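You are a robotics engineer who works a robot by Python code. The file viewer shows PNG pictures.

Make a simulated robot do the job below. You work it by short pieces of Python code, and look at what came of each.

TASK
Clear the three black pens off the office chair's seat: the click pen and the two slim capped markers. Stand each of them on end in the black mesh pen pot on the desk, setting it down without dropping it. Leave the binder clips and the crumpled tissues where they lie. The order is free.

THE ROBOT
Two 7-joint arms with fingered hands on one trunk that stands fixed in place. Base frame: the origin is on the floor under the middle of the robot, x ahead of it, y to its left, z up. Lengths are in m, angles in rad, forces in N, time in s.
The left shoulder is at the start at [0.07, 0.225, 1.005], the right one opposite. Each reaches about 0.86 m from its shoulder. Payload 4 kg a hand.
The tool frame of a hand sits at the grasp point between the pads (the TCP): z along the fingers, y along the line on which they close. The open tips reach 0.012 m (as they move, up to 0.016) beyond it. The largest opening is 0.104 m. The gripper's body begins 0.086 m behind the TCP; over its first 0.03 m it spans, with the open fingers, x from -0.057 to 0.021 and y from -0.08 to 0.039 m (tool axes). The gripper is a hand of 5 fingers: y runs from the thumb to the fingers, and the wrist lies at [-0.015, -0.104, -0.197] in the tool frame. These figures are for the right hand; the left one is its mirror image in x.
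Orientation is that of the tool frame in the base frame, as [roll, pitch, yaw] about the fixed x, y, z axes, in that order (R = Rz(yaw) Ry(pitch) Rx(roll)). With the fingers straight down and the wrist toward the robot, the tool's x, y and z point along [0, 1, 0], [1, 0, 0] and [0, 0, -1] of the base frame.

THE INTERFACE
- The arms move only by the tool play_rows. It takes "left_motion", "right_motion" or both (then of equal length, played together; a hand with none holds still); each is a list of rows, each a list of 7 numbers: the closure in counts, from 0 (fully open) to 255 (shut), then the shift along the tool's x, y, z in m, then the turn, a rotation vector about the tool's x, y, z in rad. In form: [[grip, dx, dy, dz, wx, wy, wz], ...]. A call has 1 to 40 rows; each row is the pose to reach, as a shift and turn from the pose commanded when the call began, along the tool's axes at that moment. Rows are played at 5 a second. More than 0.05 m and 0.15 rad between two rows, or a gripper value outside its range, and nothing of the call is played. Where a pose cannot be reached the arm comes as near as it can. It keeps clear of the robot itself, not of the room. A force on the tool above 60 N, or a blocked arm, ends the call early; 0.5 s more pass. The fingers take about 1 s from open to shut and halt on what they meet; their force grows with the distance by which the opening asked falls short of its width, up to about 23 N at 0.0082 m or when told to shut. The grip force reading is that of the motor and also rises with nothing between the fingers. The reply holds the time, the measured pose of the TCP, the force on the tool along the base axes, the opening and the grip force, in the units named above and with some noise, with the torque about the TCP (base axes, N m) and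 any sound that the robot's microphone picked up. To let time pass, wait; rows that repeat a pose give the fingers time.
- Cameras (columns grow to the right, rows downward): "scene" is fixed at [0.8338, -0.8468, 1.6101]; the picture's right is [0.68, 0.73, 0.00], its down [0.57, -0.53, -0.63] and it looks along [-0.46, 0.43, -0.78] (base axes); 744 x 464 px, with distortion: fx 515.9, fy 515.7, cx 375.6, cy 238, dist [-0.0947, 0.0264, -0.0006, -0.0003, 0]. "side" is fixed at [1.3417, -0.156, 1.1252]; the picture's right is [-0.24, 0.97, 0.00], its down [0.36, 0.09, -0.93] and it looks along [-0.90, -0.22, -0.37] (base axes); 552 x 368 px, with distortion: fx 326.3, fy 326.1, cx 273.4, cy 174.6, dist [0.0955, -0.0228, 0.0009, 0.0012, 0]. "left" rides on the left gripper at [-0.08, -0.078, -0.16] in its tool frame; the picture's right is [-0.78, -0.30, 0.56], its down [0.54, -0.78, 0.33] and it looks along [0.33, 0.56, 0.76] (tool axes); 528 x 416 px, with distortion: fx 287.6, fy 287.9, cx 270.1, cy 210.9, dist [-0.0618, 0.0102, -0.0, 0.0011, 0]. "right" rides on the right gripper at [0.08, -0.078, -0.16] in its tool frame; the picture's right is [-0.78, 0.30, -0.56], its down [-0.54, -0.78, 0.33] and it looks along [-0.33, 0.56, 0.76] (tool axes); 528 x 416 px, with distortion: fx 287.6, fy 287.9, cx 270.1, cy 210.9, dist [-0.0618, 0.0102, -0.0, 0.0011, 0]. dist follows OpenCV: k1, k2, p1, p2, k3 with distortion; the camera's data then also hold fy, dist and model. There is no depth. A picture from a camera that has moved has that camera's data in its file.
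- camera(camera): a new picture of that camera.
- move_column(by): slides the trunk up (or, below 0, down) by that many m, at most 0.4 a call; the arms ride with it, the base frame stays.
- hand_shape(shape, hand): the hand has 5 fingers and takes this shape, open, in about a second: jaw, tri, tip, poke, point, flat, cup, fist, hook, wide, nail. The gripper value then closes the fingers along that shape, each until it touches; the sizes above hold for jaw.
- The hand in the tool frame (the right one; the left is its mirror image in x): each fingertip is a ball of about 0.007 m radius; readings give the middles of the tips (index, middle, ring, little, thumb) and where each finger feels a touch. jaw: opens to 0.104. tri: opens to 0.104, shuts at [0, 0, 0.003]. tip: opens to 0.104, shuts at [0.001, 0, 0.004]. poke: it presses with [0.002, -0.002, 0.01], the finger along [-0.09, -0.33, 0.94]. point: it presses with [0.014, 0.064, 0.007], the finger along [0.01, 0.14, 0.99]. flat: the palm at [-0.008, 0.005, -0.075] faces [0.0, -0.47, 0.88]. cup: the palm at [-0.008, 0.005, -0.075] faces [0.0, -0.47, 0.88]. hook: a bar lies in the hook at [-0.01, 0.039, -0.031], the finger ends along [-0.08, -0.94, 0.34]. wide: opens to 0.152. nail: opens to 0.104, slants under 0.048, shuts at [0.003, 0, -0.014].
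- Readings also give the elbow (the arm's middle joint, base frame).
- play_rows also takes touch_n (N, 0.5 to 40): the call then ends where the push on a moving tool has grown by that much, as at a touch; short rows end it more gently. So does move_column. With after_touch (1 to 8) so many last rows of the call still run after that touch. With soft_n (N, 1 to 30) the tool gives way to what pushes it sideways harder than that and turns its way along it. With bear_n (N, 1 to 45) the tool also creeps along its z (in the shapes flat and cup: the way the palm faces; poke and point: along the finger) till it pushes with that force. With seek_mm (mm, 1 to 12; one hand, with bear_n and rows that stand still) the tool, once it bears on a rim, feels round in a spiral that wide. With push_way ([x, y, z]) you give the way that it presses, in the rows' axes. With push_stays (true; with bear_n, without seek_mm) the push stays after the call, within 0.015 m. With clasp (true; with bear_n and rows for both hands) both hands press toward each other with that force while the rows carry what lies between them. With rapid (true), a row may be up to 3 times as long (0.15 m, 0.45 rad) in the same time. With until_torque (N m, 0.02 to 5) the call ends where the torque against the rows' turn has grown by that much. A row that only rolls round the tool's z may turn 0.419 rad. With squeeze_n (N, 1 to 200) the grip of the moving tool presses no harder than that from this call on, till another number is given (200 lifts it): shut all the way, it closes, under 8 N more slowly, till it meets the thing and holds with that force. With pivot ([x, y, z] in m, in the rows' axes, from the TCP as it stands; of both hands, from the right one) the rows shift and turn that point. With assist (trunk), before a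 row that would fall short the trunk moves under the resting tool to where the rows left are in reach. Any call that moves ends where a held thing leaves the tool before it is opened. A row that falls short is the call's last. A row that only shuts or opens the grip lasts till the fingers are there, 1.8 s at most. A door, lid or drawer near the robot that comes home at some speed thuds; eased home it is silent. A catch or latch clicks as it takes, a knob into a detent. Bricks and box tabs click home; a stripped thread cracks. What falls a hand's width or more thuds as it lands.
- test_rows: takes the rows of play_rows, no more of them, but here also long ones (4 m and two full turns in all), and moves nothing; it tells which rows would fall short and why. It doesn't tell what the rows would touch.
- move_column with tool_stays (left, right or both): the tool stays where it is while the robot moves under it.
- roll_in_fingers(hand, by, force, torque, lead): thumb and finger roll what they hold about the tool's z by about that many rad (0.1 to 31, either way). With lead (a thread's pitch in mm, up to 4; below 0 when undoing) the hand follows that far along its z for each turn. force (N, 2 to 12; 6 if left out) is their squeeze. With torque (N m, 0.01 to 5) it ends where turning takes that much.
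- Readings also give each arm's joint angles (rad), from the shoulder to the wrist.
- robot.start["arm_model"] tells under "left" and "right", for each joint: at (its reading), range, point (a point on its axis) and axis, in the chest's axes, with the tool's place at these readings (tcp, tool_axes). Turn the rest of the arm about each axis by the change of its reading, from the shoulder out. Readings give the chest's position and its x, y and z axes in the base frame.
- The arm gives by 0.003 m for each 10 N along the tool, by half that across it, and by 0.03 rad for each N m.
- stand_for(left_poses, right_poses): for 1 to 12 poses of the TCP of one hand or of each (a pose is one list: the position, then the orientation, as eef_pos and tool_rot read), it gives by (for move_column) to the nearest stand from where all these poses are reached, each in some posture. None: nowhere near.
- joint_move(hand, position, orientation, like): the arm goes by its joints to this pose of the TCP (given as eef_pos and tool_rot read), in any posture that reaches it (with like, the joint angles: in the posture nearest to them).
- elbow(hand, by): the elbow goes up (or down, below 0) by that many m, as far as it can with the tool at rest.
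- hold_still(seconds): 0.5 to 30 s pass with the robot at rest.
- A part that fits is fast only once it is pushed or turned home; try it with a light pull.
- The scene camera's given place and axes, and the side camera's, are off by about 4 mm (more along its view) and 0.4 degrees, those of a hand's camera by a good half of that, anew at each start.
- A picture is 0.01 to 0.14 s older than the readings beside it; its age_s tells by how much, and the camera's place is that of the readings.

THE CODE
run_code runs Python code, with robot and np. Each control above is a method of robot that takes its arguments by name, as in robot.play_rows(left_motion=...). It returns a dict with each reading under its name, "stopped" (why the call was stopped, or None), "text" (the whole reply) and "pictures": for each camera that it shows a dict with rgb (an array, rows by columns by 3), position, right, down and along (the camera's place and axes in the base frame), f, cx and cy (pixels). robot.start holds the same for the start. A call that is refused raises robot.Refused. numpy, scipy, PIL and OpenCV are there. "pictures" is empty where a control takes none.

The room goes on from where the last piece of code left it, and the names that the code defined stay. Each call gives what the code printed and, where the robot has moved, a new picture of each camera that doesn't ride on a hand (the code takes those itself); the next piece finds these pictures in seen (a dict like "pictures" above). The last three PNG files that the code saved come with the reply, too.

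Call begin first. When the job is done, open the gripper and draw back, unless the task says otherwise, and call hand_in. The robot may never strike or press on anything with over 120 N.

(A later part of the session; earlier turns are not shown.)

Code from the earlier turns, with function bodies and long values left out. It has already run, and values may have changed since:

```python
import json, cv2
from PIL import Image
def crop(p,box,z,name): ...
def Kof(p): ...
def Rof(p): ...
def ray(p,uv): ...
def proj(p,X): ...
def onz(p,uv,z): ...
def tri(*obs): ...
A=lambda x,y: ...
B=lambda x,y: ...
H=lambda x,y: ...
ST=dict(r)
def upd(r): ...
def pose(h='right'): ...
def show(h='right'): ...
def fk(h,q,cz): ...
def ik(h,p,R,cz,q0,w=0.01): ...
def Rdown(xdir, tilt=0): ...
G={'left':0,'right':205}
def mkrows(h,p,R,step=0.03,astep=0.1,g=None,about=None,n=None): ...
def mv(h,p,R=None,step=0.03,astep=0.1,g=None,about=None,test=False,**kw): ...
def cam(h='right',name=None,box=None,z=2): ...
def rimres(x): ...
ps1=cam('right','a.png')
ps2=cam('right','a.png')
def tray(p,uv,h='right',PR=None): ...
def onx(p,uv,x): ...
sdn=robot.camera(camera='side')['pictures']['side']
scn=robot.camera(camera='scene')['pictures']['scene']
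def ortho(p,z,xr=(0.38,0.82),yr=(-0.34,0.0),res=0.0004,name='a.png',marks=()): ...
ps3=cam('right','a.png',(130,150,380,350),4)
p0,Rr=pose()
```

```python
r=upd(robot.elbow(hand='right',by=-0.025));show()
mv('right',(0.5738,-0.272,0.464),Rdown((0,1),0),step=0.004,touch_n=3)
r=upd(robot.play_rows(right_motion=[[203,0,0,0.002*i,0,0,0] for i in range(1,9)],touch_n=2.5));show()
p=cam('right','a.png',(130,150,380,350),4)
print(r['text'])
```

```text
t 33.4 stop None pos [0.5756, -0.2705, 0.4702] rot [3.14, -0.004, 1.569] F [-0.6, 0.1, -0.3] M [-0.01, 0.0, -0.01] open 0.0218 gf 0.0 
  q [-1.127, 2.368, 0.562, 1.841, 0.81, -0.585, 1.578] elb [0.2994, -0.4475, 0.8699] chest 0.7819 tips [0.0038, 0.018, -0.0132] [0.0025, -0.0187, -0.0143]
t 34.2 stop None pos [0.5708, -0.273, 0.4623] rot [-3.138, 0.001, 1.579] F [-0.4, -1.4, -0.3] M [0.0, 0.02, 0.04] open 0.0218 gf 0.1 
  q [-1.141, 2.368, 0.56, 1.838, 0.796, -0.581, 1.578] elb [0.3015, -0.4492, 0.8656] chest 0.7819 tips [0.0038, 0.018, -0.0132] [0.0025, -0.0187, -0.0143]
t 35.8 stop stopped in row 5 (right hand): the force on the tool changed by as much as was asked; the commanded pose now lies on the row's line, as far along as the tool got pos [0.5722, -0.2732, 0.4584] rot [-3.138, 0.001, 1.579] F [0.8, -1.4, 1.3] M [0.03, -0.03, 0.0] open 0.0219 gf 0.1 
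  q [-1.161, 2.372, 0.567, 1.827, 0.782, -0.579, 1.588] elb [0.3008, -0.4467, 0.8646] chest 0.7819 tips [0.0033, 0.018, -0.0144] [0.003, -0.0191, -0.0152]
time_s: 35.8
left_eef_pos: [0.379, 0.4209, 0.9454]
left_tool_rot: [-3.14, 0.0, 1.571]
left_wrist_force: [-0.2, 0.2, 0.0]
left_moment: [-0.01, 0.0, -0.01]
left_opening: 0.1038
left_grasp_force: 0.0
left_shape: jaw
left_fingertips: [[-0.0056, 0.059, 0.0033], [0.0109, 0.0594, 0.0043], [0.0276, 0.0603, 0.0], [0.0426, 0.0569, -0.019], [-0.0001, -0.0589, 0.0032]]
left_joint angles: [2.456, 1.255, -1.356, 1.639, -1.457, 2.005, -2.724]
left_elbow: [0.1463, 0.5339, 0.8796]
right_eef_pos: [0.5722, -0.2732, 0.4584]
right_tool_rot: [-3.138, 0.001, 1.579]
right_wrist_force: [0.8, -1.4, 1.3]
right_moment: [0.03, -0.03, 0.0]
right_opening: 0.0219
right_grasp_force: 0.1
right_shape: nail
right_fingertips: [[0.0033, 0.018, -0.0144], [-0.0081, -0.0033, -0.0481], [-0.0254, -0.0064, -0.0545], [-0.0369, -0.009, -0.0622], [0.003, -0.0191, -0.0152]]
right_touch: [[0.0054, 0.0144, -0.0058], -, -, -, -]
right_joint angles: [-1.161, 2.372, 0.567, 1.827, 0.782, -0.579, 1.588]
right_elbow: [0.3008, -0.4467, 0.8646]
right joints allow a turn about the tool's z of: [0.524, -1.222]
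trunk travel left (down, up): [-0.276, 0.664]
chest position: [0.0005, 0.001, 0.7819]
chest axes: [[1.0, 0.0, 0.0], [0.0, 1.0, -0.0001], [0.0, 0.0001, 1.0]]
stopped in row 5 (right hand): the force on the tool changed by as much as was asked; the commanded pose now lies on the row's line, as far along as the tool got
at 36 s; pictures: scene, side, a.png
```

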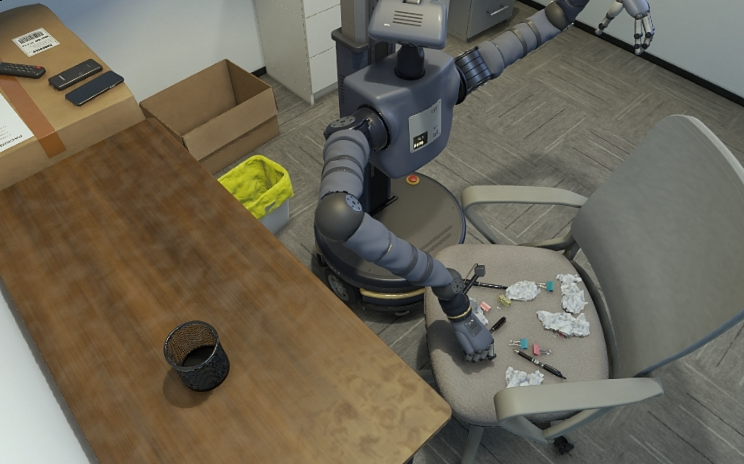

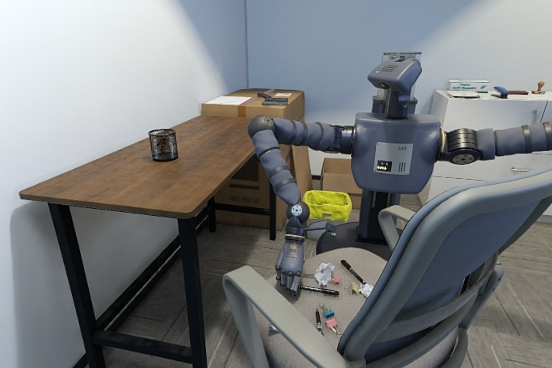

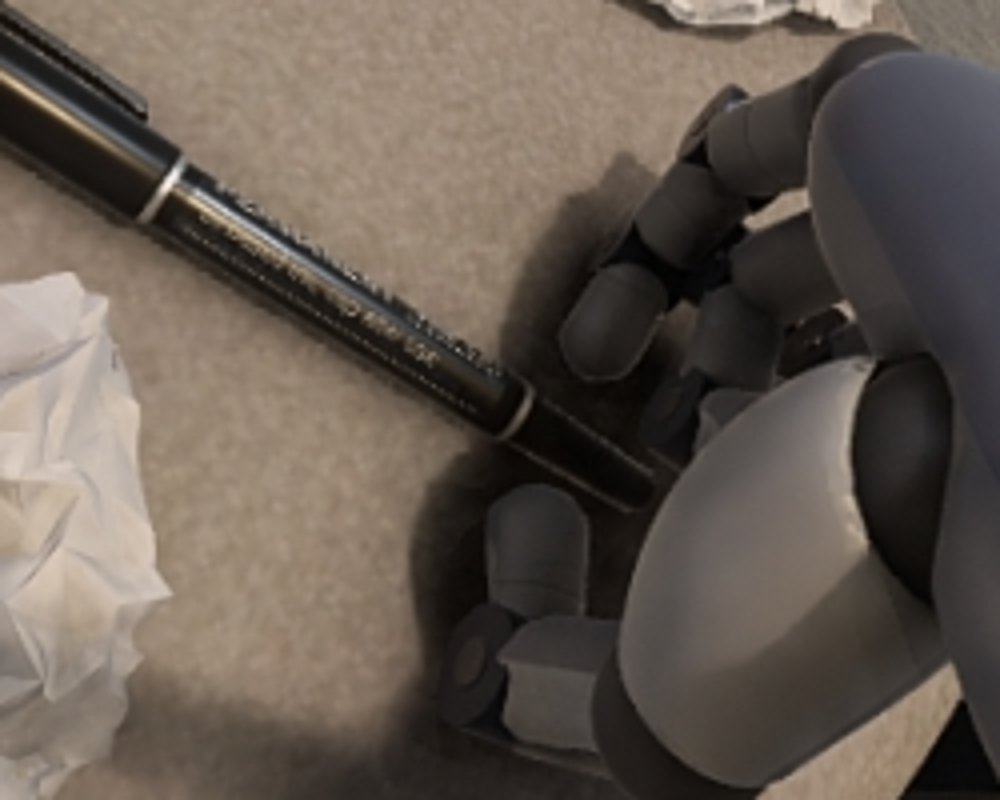

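```python
r=upd(robot.play_rows(right_motion=[[203,0,0,-0.01*i,0,0,0] for i in range(1,6)]));show()
r=upd(robot.move_column(by=-0.035));show()
p0,Rr=pose()
mv('right',(0.5725,-0.2725,0.4635),Rdown((0,1),0),step=0.004,touch_n=3)
```

```text
t 37.2 stop None pos [0.5736, -0.2726, 0.5088] rot [3.139, 0.008, 1.578] F [-0.3, 0.6, 0.2] M [-0.01, -0.04, -0.01] open 0.021 gf 0.0 
  q [-0.998, 2.374, 0.518, 1.883, 0.941, -0.588, 1.484] elb [0.2863, -0.4463, 0.9009] chest 0.7819 tips [0.0028, 0.0177, -0.013] [0.003, -0.0191, -0.0152]
t 38.3 stop None pos [0.5718, -0.2737, 0.4738] rot [3.141, 0.008, 1.578] F [-0.2, -0.8, -0.1] M [0.0, -0.01, -0.01] open 0.021 gf 0.0 
  q [-0.998, 2.382, 0.508, 1.881, 0.935, -0.581, 1.496] elb [0.2874, -0.4469, 0.8663] chest 0.7479 tips [0.0028, 0.0177, -0.013] [0.003, -0.0191, -0.0152]
t 39.4 stop None pos [0.5731, -0.271, 0.4629] rot [3.141, -0.005, 1.568] F [0.3, -0.8, -0.4] M [-0.03, 0.0, -0.05] open 0.021 gf 0.0 
  q [-1.037, 2.381, 0.525, 1.866, 0.904, -0.578, 1.527] elb [0.2898, -0.4482, 0.8597] chest 0.7479 tips [0.0028, 0.0177, -0.013] [0.003, -0.0191, -0.0152]
at 39 s; pictures: scene, side
```

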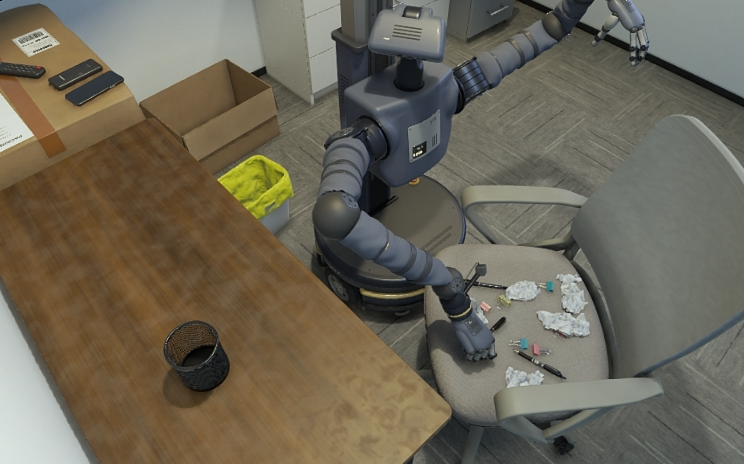

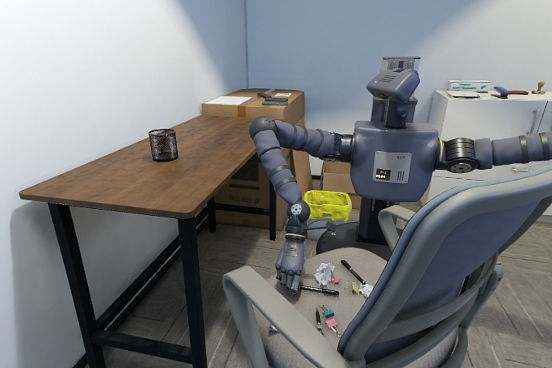

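```python
def tch(r): print('   touch',r.get('right_touch'),'meanF',r.get('right_mean force'),'sound',[l for l in r['text'].split('\n') if 'sound' in l or 'hear' in l])
r=upd(robot.play_rows(right_motion=[[203,0,0,0,0,0,0]]*6,bear_n=3));show();tch(r)
r=upd(robot.play_rows(right_motion=[[255,0,0,0,0,0,0]]*6,bear_n=3,squeeze_n=5));show();tch(r);G['right']=255
p=cam('right','a.png',(130,150,380,350),4)
```

```text
t 41.1 stop None pos [0.5742, -0.2716, 0.4577] rot [3.14, -0.005, 1.568] F [-0.9, 0.1, 2.3] M [0.01, -0.02, -0.01] open 0.0223 gf 0.0 
  q [-1.054, 2.379, 0.532, 1.861, 0.885, -0.578, 1.541] elb [0.2921, -0.449, 0.8579] chest 0.7479 tips [0.0037, 0.0181, -0.0138] [0.0022, -0.0188, -0.0159]
   touch [[0.0057, 0.0147, -0.0067], None, None, None, None] meanF [-0.22, -0.37, 1.09] sound []
t 43.0 stop None pos [0.5739, -0.2721, 0.4581] rot [3.14, -0.005, 1.568] F [-0.2, 0.2, 2.5] M [0.01, -0.03, -0.01] open 0.0035 gf 4.6 
  q [-1.052, 2.379, 0.531, 1.861, 0.888, -0.576, 1.538] elb [0.2921, -0.449, 0.8579] chest 0.7479 tips [0.0038, 0.0059, -0.0142] [0.002, -0.0126, -0.0149]
   touch [[0.0048, 0.0027, -0.0101], None, None, None, [0.0034, -0.0076, -0.0129]] meanF [0.6, -0.1, 2.61] sound []
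at 43 s; pictures: scene, side, a.png
```

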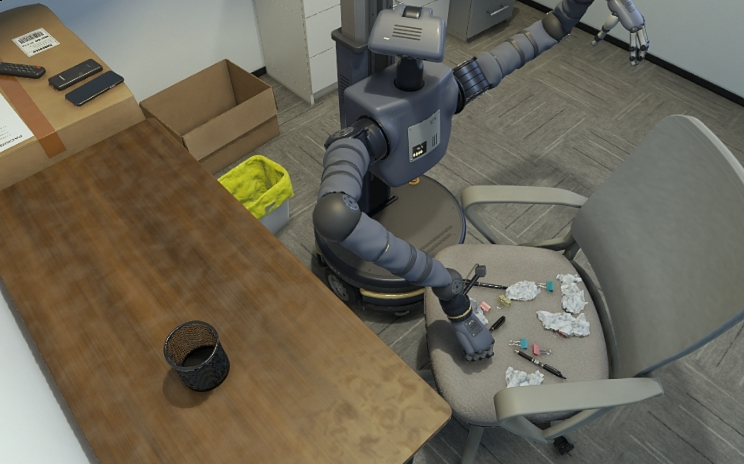

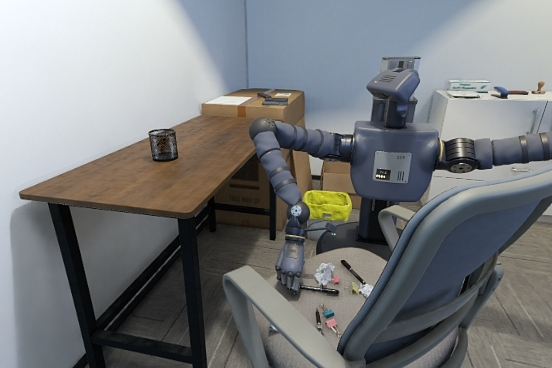

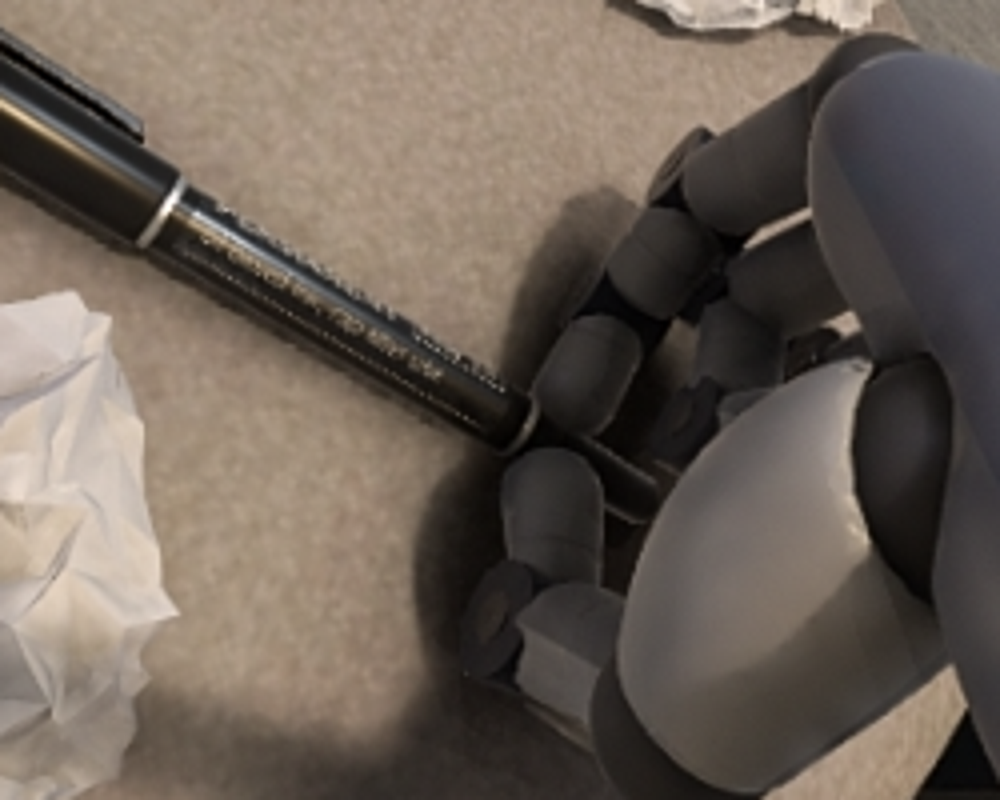

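```python
r=upd(robot.play_rows(right_motion=[[255,0,0,-0.005*i,0,0,0] for i in range(1,5)]+[[255,0,0,-0.02,0,0,0]]*2));show();tch(r)
p=cam('right','a.png',(30,110,380,350),3)
sdn=cam('side','b.png',(270,250,350,310),12)
```

```text
t 44.3 stop None pos [0.5746, -0.2715, 0.4765] rot [3.141, -0.005, 1.568] F [0.8, 0.2, 0.5] M [0.03, -0.02, -0.02] open 0.0027 gf 5.0 
  q [-0.988, 2.382, 0.51, 1.878, 0.96, -0.576, 1.489] elb [0.2853, -0.4453, 0.8648] chest 0.7479 tips [0.0038, 0.0059, -0.0142] [0.002, -0.0126, -0.0149]
   touch [[0.0043, 0.0007, -0.0122], None, None, None, [0.0037, -0.0064, -0.0137]] meanF [-0.61, -0.06, 0.29] sound []
at 44 s; pictures: scene, side, a.png, b.png
```

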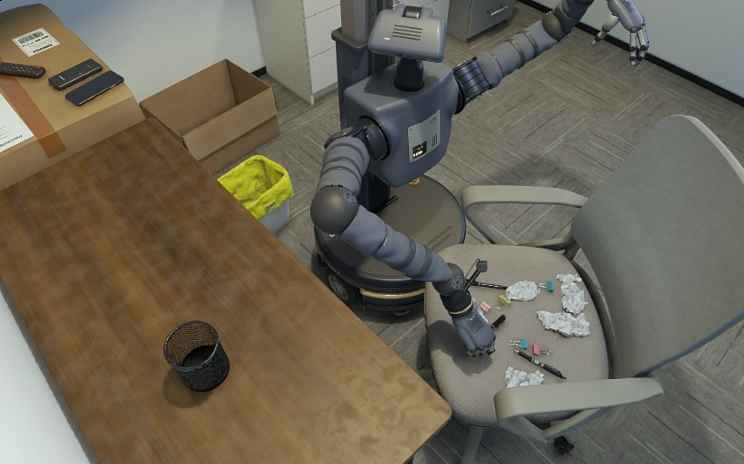

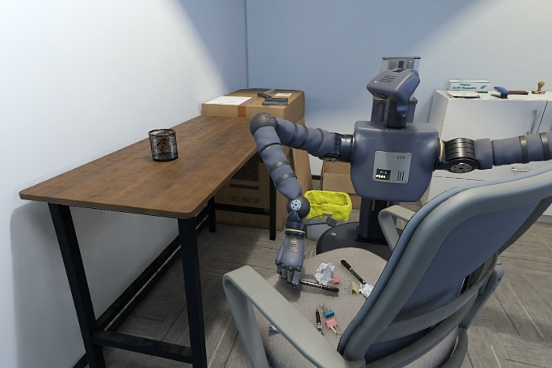

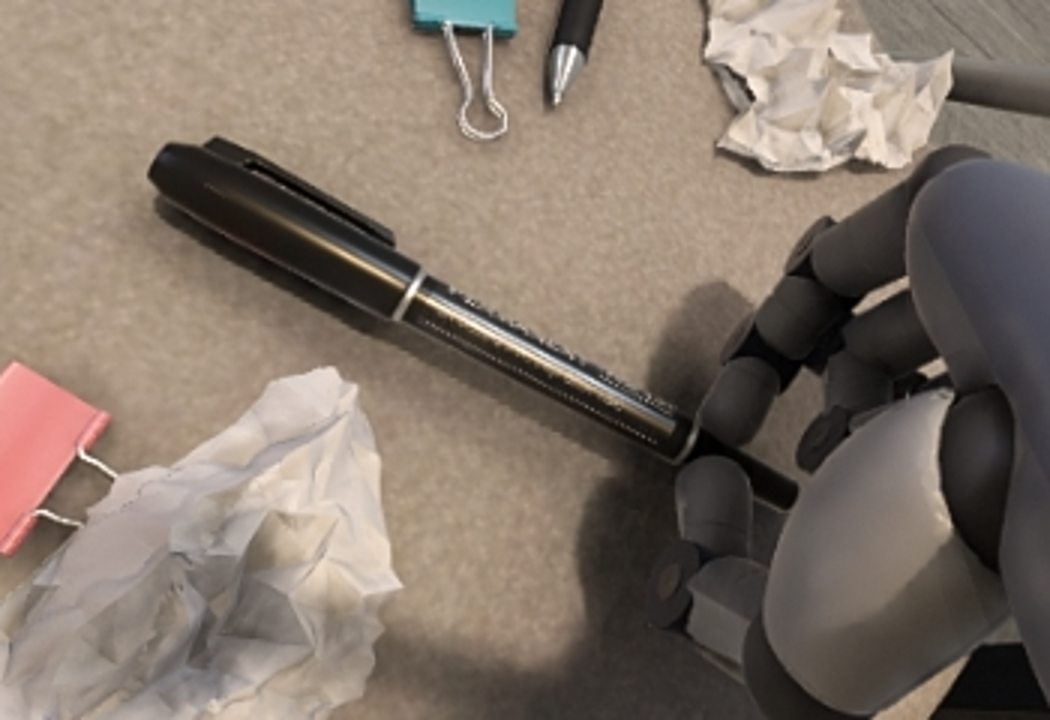

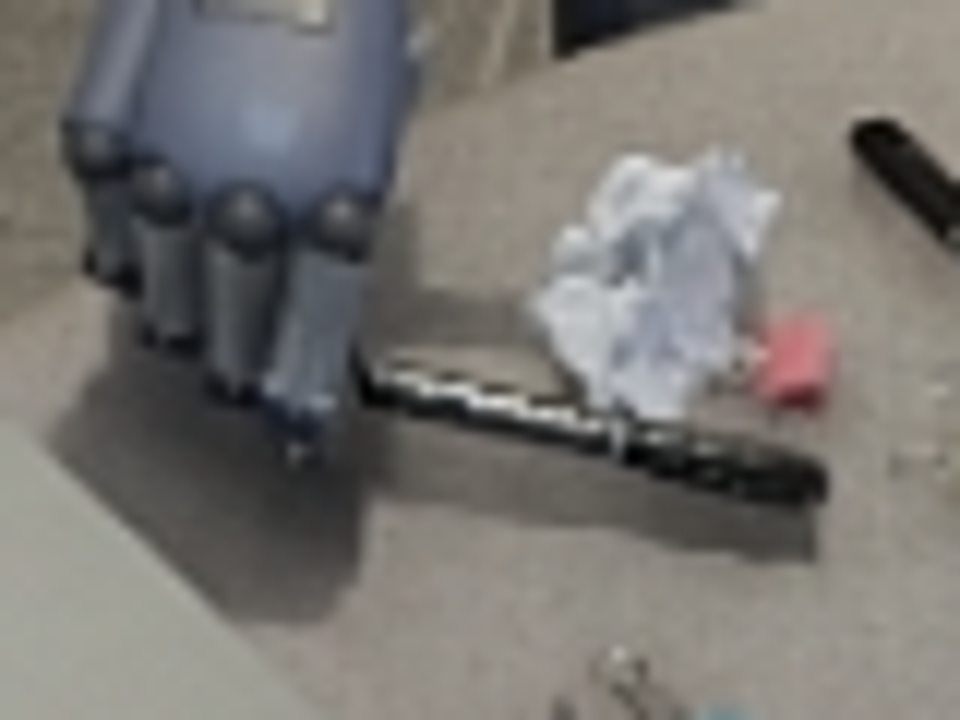

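```python
def ony(p,uv,y=-0.003):
    o,d=tray(p,uv);return o+d*(y-o[1])/d[1]
def darkend(p,box):
    pass
pa=p
r=upd(robot.hold_still(seconds=3));show();tch(r)
pb=cam('right','a.png',(30,110,380,350),3)
sdn=cam('side','b.png',(270,250,350,310),12)
C=lambda x,y:(30+x/3-0.5,110+y/3-0.5)
print(ony(pa,C(153,163)),ony(pa,C(411,297)),ony(pa,C(690,440)))
```

```text
t 47.3 stop None pos [0.5747, -0.2715, 0.4766] rot [3.141, -0.005, 1.568] F [0.3, 0.2, 0.0] M [-0.07, -0.01, 0.02] open 0.0026 gf 5.0 
  q [-0.988, 2.382, 0.51, 1.878, 0.96, -0.576, 1.489] elb [0.2853, -0.4453, 0.8648] chest 0.7479 tips [0.0041, 0.0051, -0.0143] [0.002, -0.0126, -0.0149]
   touch [[0.0045, 0.0006, -0.0116], None, None, None, [0.0034, -0.0071, -0.0133]] meanF [0.0, 0.11, -0.14] sound []
[ 0.1257 -0.003   0.0132] [ 0.0725 -0.003   0.004 ] [ 0.0092 -0.003  -0.0068]
at 47 s; pictures: scene, side, a.png, b.png
```

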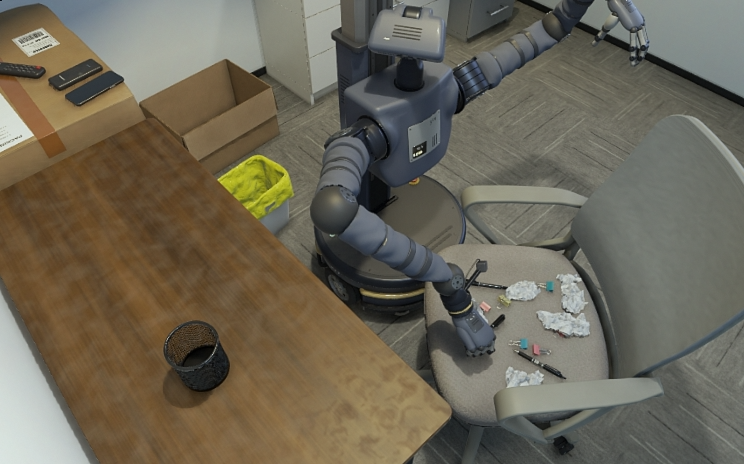

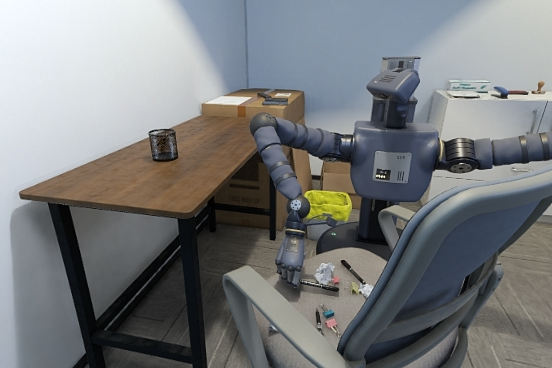

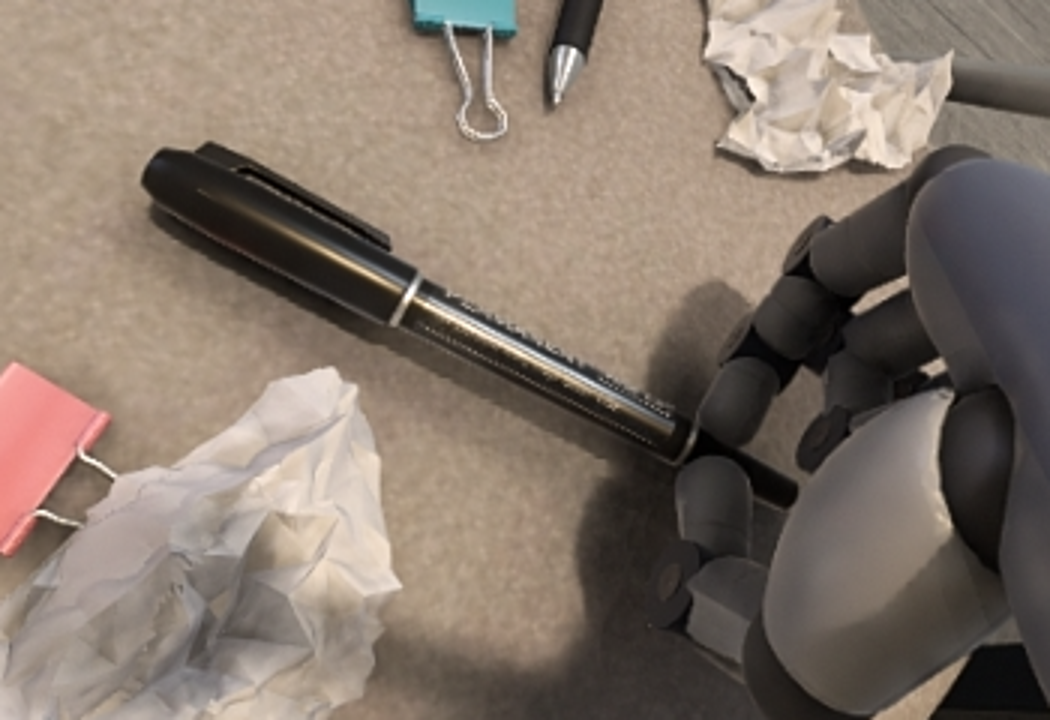

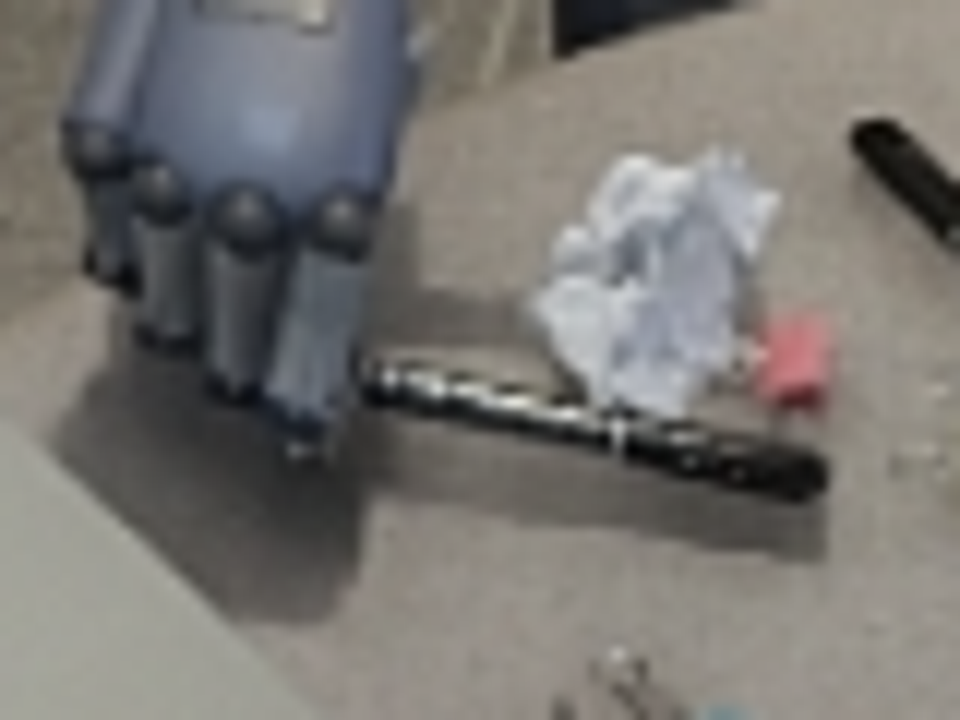

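```python
r=upd(robot.play_rows(right_motion=[[255,0,0,-0.008*i,0,0,0] for i in range(1,8)]));show();tch(r)
r=upd(robot.move_column(by=0.25));show();tch(r)
r=mv('right',(0.50,-0.36,0.95),Rdown((0,1),-0.5),step=0.015,astep=0.05);tch(r)
pb=cam('right','a.png',(30,110,380,350),3)
```

```text
t 49.2 stop None pos [0.5748, -0.2713, 0.532] rot [3.141, -0.005, 1.57] F [0.1, -0.4, 0.6] M [-0.04, 0.01, -0.02] open 0.0026 gf 4.9 
  q [-0.833, 2.382, 0.49, 1.899, 1.19, -0.599, 1.307] elb [0.2631, -0.447, 0.9004] chest 0.7479 tips [0.0041, 0.0051, -0.0143] [0.002, -0.0126, -0.0149]
   touch [[0.0042, 0.0012, -0.0128], None, None, None, [0.0022, -0.0069, -0.0129]] meanF None sound []
t 52.7 stop None pos [0.5742, -0.2727, 0.7813] rot [3.141, -0.005, 1.568] F [0.2, 1.3, 0.4] M [0.02, -0.02, 0.0] open 0.0023 gf 4.7 
  q [-0.833, 2.379, 0.49, 1.899, 1.192, -0.6, 1.304] elb [0.2622, -0.4464, 1.1485] chest 0.9962 tips [0.0041, 0.0051, -0.0143] [0.002, -0.0126, -0.0149]
   touch [[0.0025, -0.0002, -0.0126], None, None, None, [0.0038, -0.0083, -0.0121]] meanF None sound []
t 55.9 stop None pos [0.5001, -0.3587, 0.9515] rot [-3.137, 0.502, 1.573] F [-0.2, -0.7, -0.4] M [0.0, -0.01, -0.01] open 0.0023 gf 4.8 
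  q [-0.319, 2.309, 0.469, 2.084, 1.379, -1.169, 0.84] elb [0.1609, -0.4617, 1.2054] chest 0.9959 tips [0.0041, 0.0051, -0.0143] [0.002, -0.0126, -0.0149]
   touch [[0.0033, -0.0001, -0.0111], None, None, None, [0.0026, -0.0078, -0.0124]] meanF None sound []
at 56 s; pictures: scene, side, a.png
```

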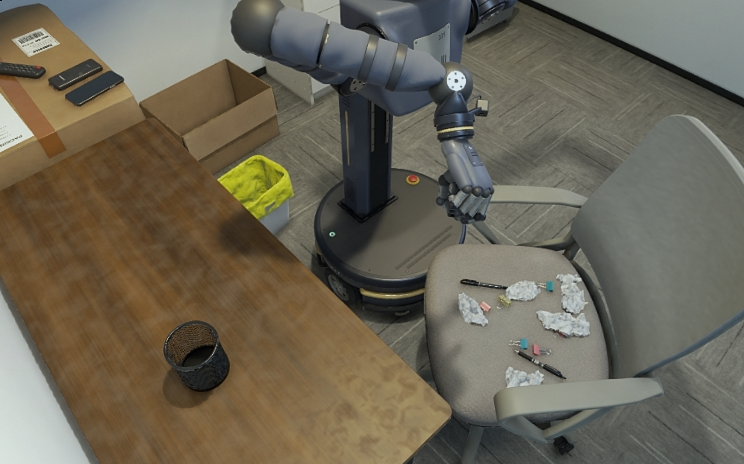

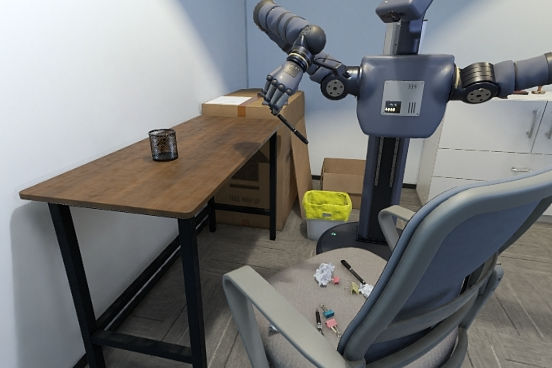

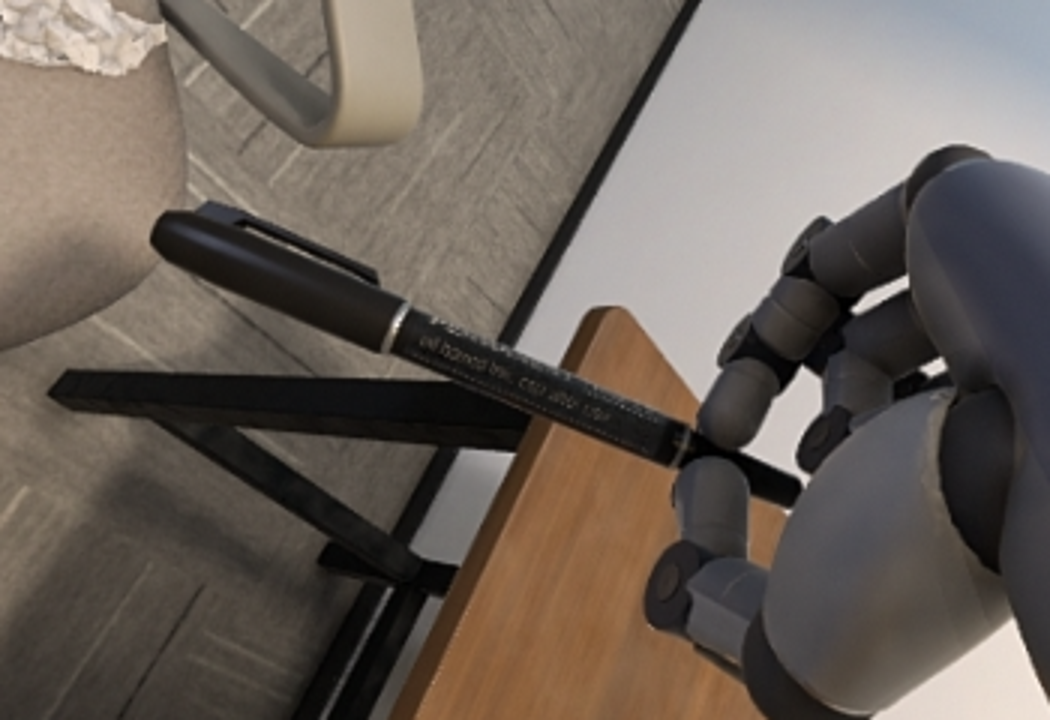

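```python
r=mv('right',(0.38,-0.62,0.98),Rdown((0,1),-0.95),step=0.025,astep=0.06);tch(r)
r=mv('right',(0.335,-0.815,0.985),Rdown((0,1),-1.1),step=0.025,astep=0.06);tch(r)
pb=cam('right','a.png',(0,110,380,350),3)
sdn=cam('side','b.png',(130,60,230,170),9)
scn=cam('scene','c.png',(140,250,270,400),6)
```

```text
t 58.8 stop None pos [0.3806, -0.6199, 0.9784] rot [3.137, 0.949, 1.568] F [-1.0, -0.7, 0.1] M [0.01, 0.0, 0.02] open 0.0024 gf 5.4 
  q [0.714, 2.157, -0.663, 2.161, 0.927, -1.012, 0.25] elb [-0.0294, -0.5087, 1.1345] chest 0.9959 tips [0.0041, 0.0051, -0.0143] [0.002, -0.0126, -0.0149]
   touch [[0.003, 0.0008, -0.0109], None, None, None, [0.0035, -0.0071, -0.012]] meanF None sound []
t 61.0 stop None pos [0.3356, -0.8154, 0.9864] rot [3.141, 1.103, 1.569] F [-0.3, 0.5, 0.8] M [0.0, -0.01, -0.02] open 0.0024 gf 5.0 
  q [0.744, 2.185, -0.99, 1.667, 0.908, -0.478, -0.061] elb [-0.0396, -0.5061, 1.1329] chest 0.9959 tips [0.0041, 0.0051, -0.0143] [0.002, -0.0126, -0.0149]
   touch [[0.0019, -0.0001, -0.0097], None, None, None, [0.0026, -0.007, -0.012]] meanF None sound []
at 61 s; pictures: scene, side, a.png, b.png, c.png
```

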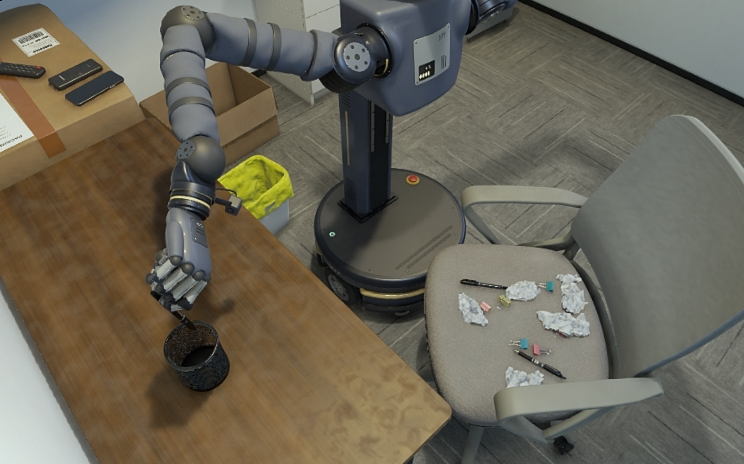

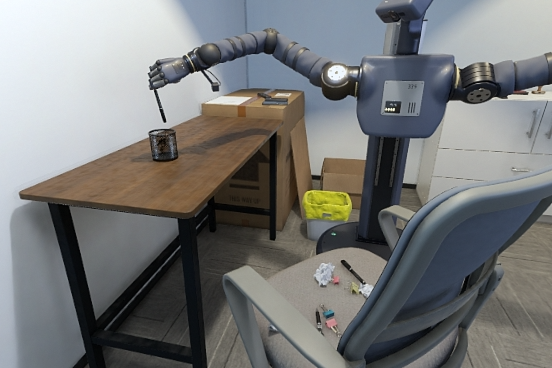

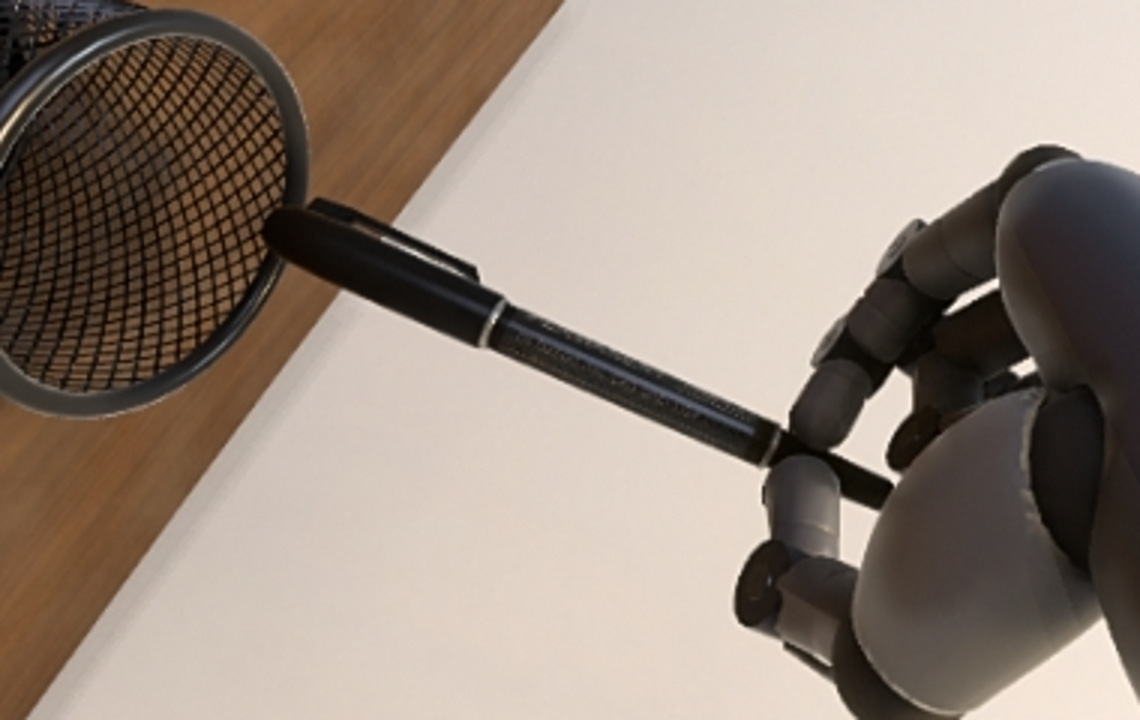

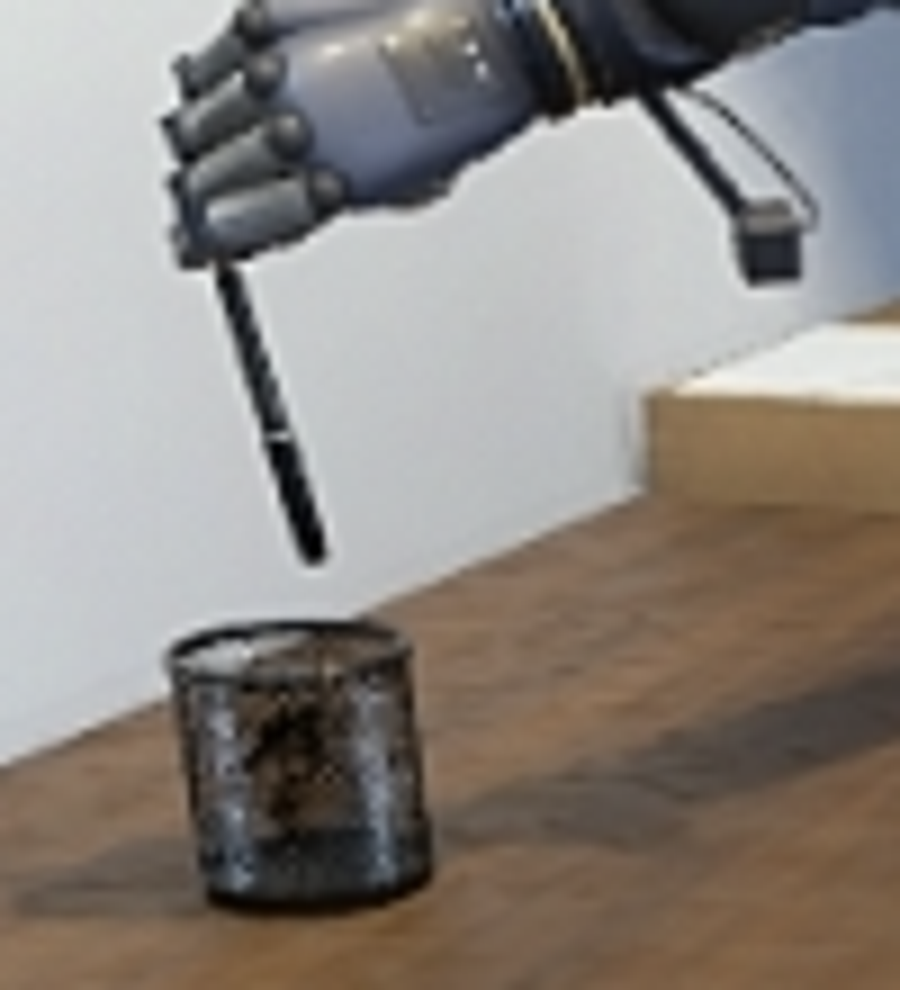

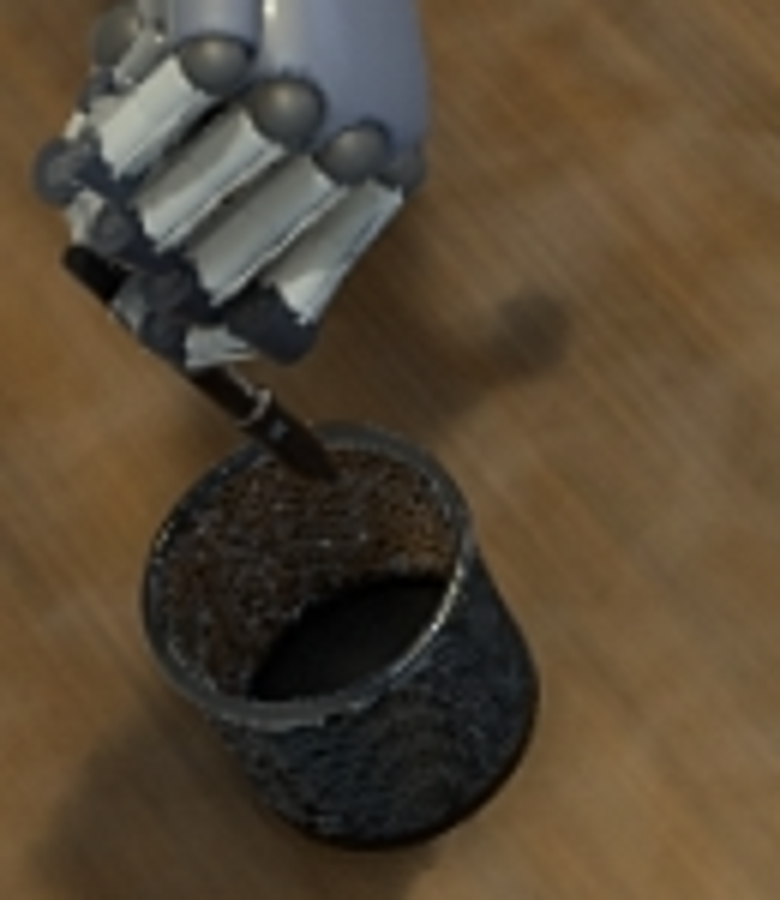

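```python
Ca=lambda x,y:(0+x/3-0.5,110+y/3-0.5)
Cb=lambda x,y:(130+x/9-0.5,60+y/9-0.5)
Cc=lambda x,y:(140+x/6-0.5,250+y/6-0.5)
E,e=tri((pb,Ca(266,226)),(sdn,Cb(316,562)),(scn,Cc(330,475)));print(E,e)
print(tri((pb,Ca(492,322)),(sdn,Cb(278,438)),(scn,Cc(258,406))))
p0,Rr=pose();PIN=np.array([0.003,-0.003,-0.011]);pin=p0+Rr@PIN;print('pinch',pin,'len',np.linalg.norm(E-pin),'tool',Rr.T@(E-p0))
o,d=ray(pb,Ca(266,226));
for t in np.arange(0.16,0.24,0.01):print(o+d*t,np.linalg.norm(o+d*t-pin))
```

```text
[ 0.3327 -0.7872  0.8695] [0.0027, 0.0028, 0.0011]
(array([ 0.3343, -0.7954,  0.9173]), [0.0017, 0.0022, 0.0015])
pinch [ 0.3326 -0.8042  0.9887] len 0.12034722387708566 tool [ 0.117  -0.003   0.0275]
[ 0.3164 -0.7531  0.893 ] 0.10974571589954665
[ 0.32   -0.7604  0.8872] 0.11126165277853642
[ 0.3237 -0.7677  0.8814] 0.1136406115775482
[ 0.3273 -0.775   0.8757] 0.116829884106879
[ 0.3309 -0.7823  0.8699] 0.12076528905747028
[ 0.3346 -0.7897  0.8642] 0.12537658577996907
[ 0.3382 -0.797   0.8584] 0.13059219533551591
[ 0.3418 -0.8043  0.8527] 0.13634278383272486
at 61 s; pictures: none, as the robot has not moved
```

```python
p0,Rr=pose()
r=mv('right',p0+[-0.001,0.002,-0.112],None,step=0.006,touch_n=2.5);tch(r)
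pb=cam('right','a.png',(0,60,380,350),3)
sdn=cam('side','b.png',(130,80,230,170),9)
```

```text
t 65.8 stop None pos [0.3333, -0.8117, 0.8744] rot [3.141, 1.103, 1.569] F [0.8, 0.4, -0.3] M [0.0, 0.02, 0.04] open 0.0026 gf 4.8 
  q [1.051, 2.049, -1.381, 1.721, 0.405, -0.51, 0.267] elb [-0.0452, -0.526, 1.0644] chest 0.996 tips [0.0041, 0.0051, -0.0143] [0.002, -0.0126, -0.0149]
   touch [[0.0019, 0.0004, -0.0097], None, None, None, [0.0033, -0.0084, -0.0109]] meanF None sound []
at 66 s; pictures: scene, side, a.png, b.png
```

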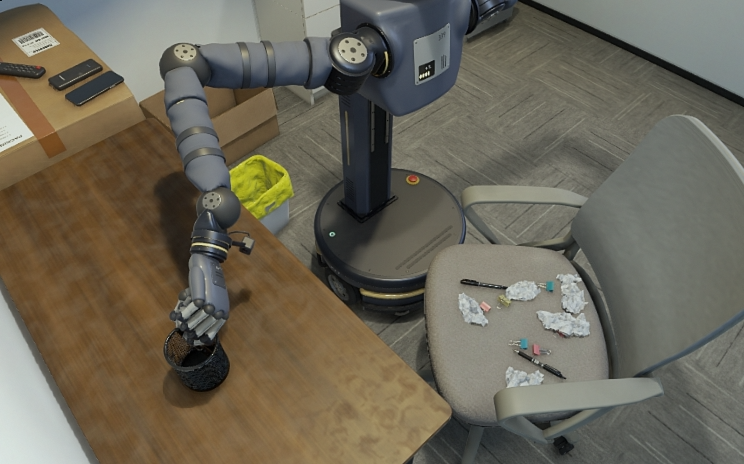

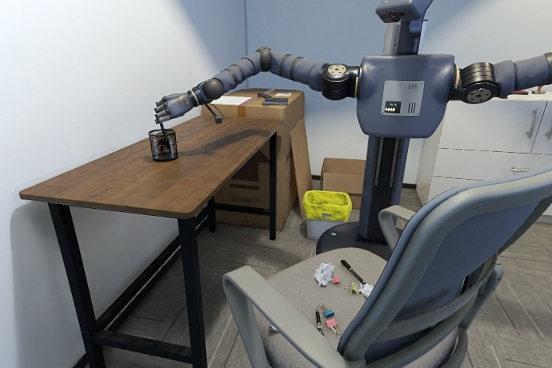

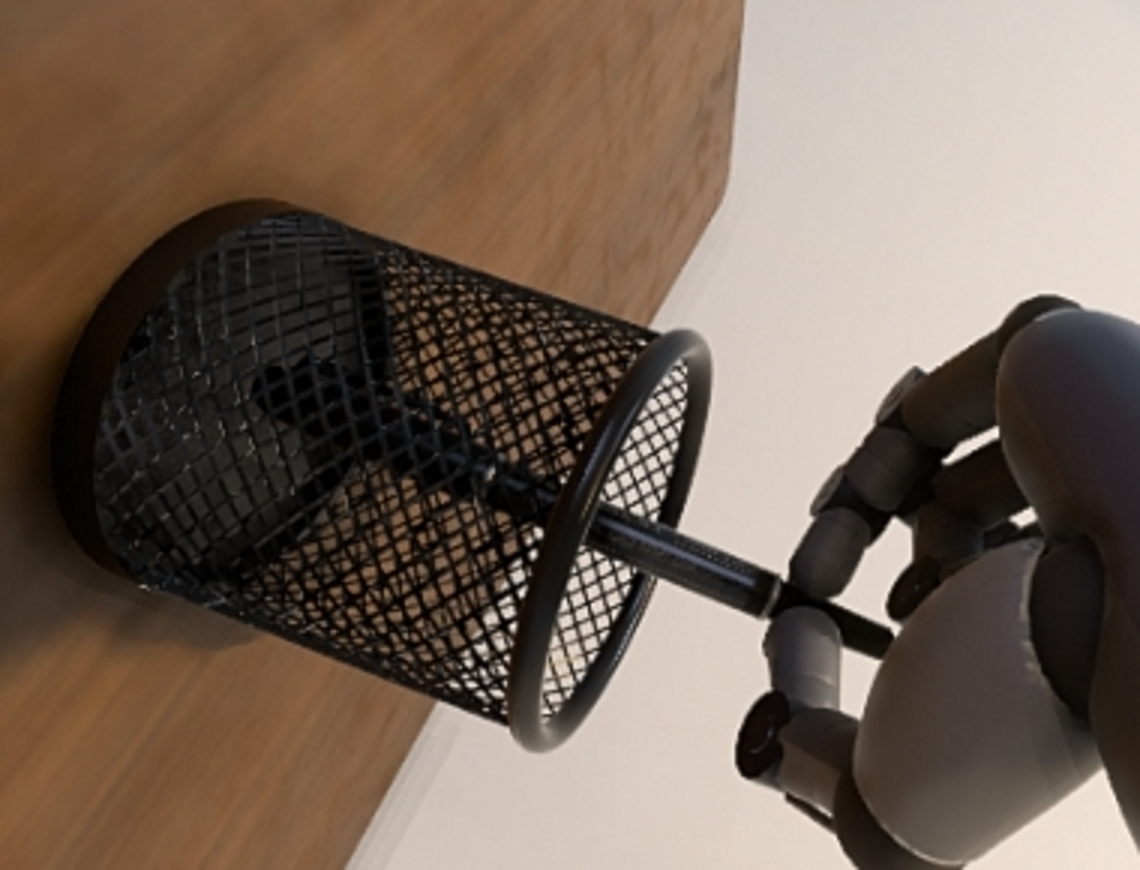

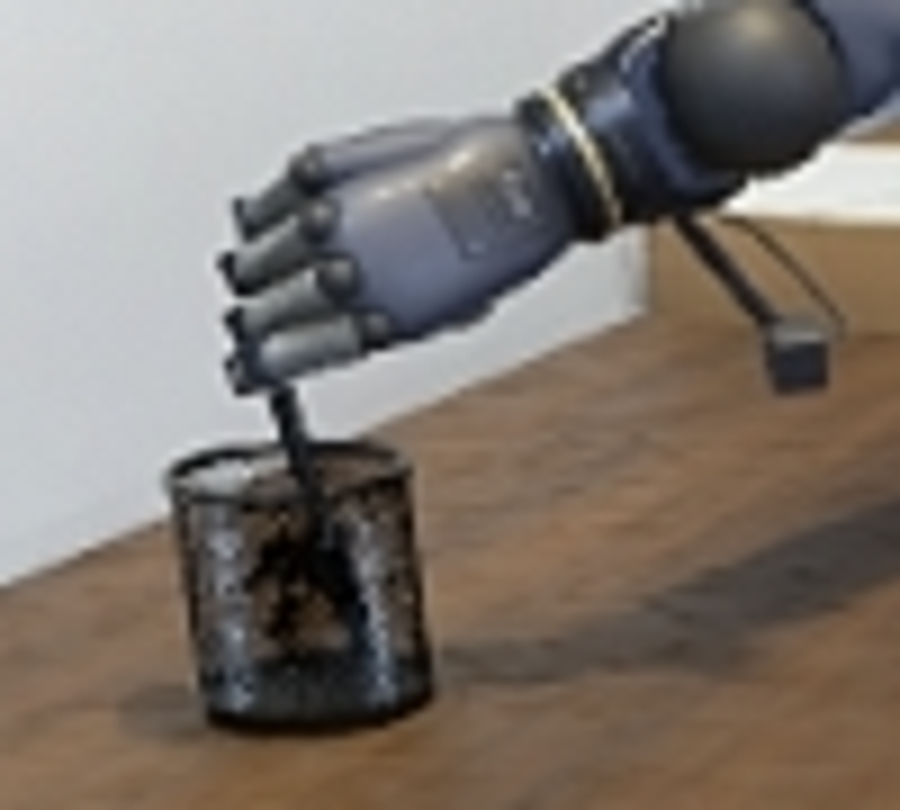

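```python
p0,Rr=pose()
r=mv('right',p0+[0,0,-0.024],None,step=0.0015,touch_n=1.2);tch(r)
r=upd(robot.hold_still(seconds=0.6));show();tch(r)
pb=cam('right','a.png',(0,60,380,350),3)
sdn=cam('side','b.png',(130,80,230,170),9)
```

```text
t 69.0 stop stopped in row 13 (right hand): the force on the tool changed by as much as was asked; the commanded pose now lies on the row's line, as far along as the tool got pos [0.3331, -0.8141, 0.8605] rot [3.141, 1.103, 1.569] F [-0.2, -0.8, 0.2] M [-0.01, -0.04, -0.01] open 0.0031 gf 5.7 
  q [1.086, 2.03, -1.436, 1.714, 0.344, -0.51, 0.314] elb [-0.0419, -0.5304, 1.0598] chest 0.9959 tips [0.0041, 0.0051, -0.0143] [0.0021, -0.0133, -0.0151]
   touch [[0.002, 0.0015, -0.0103], None, None, None, [0.0026, -0.0081, -0.0113]] meanF None sound []
t 69.6 stop None pos [0.3331, -0.8143, 0.8606] rot [3.141, 1.103, 1.569] F [0.4, 1.1, 0.1] M [0.02, 0.0, -0.01] open 0.0031 gf 5.1 
  q [1.086, 2.032, -1.436, 1.714, 0.342, -0.51, 0.314] elb [-0.0419, -0.5304, 1.0598] chest 0.9959 tips [0.0041, 0.0051, -0.0143] [0.0021, -0.0133, -0.0151]
   touch [[0.0021, -0.0002, -0.0107], None, None, None, [0.0025, -0.008, -0.0111]] meanF [0.06, -0.03, 0.1] sound []
at 70 s; pictures: scene, side, a.png, b.png
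```

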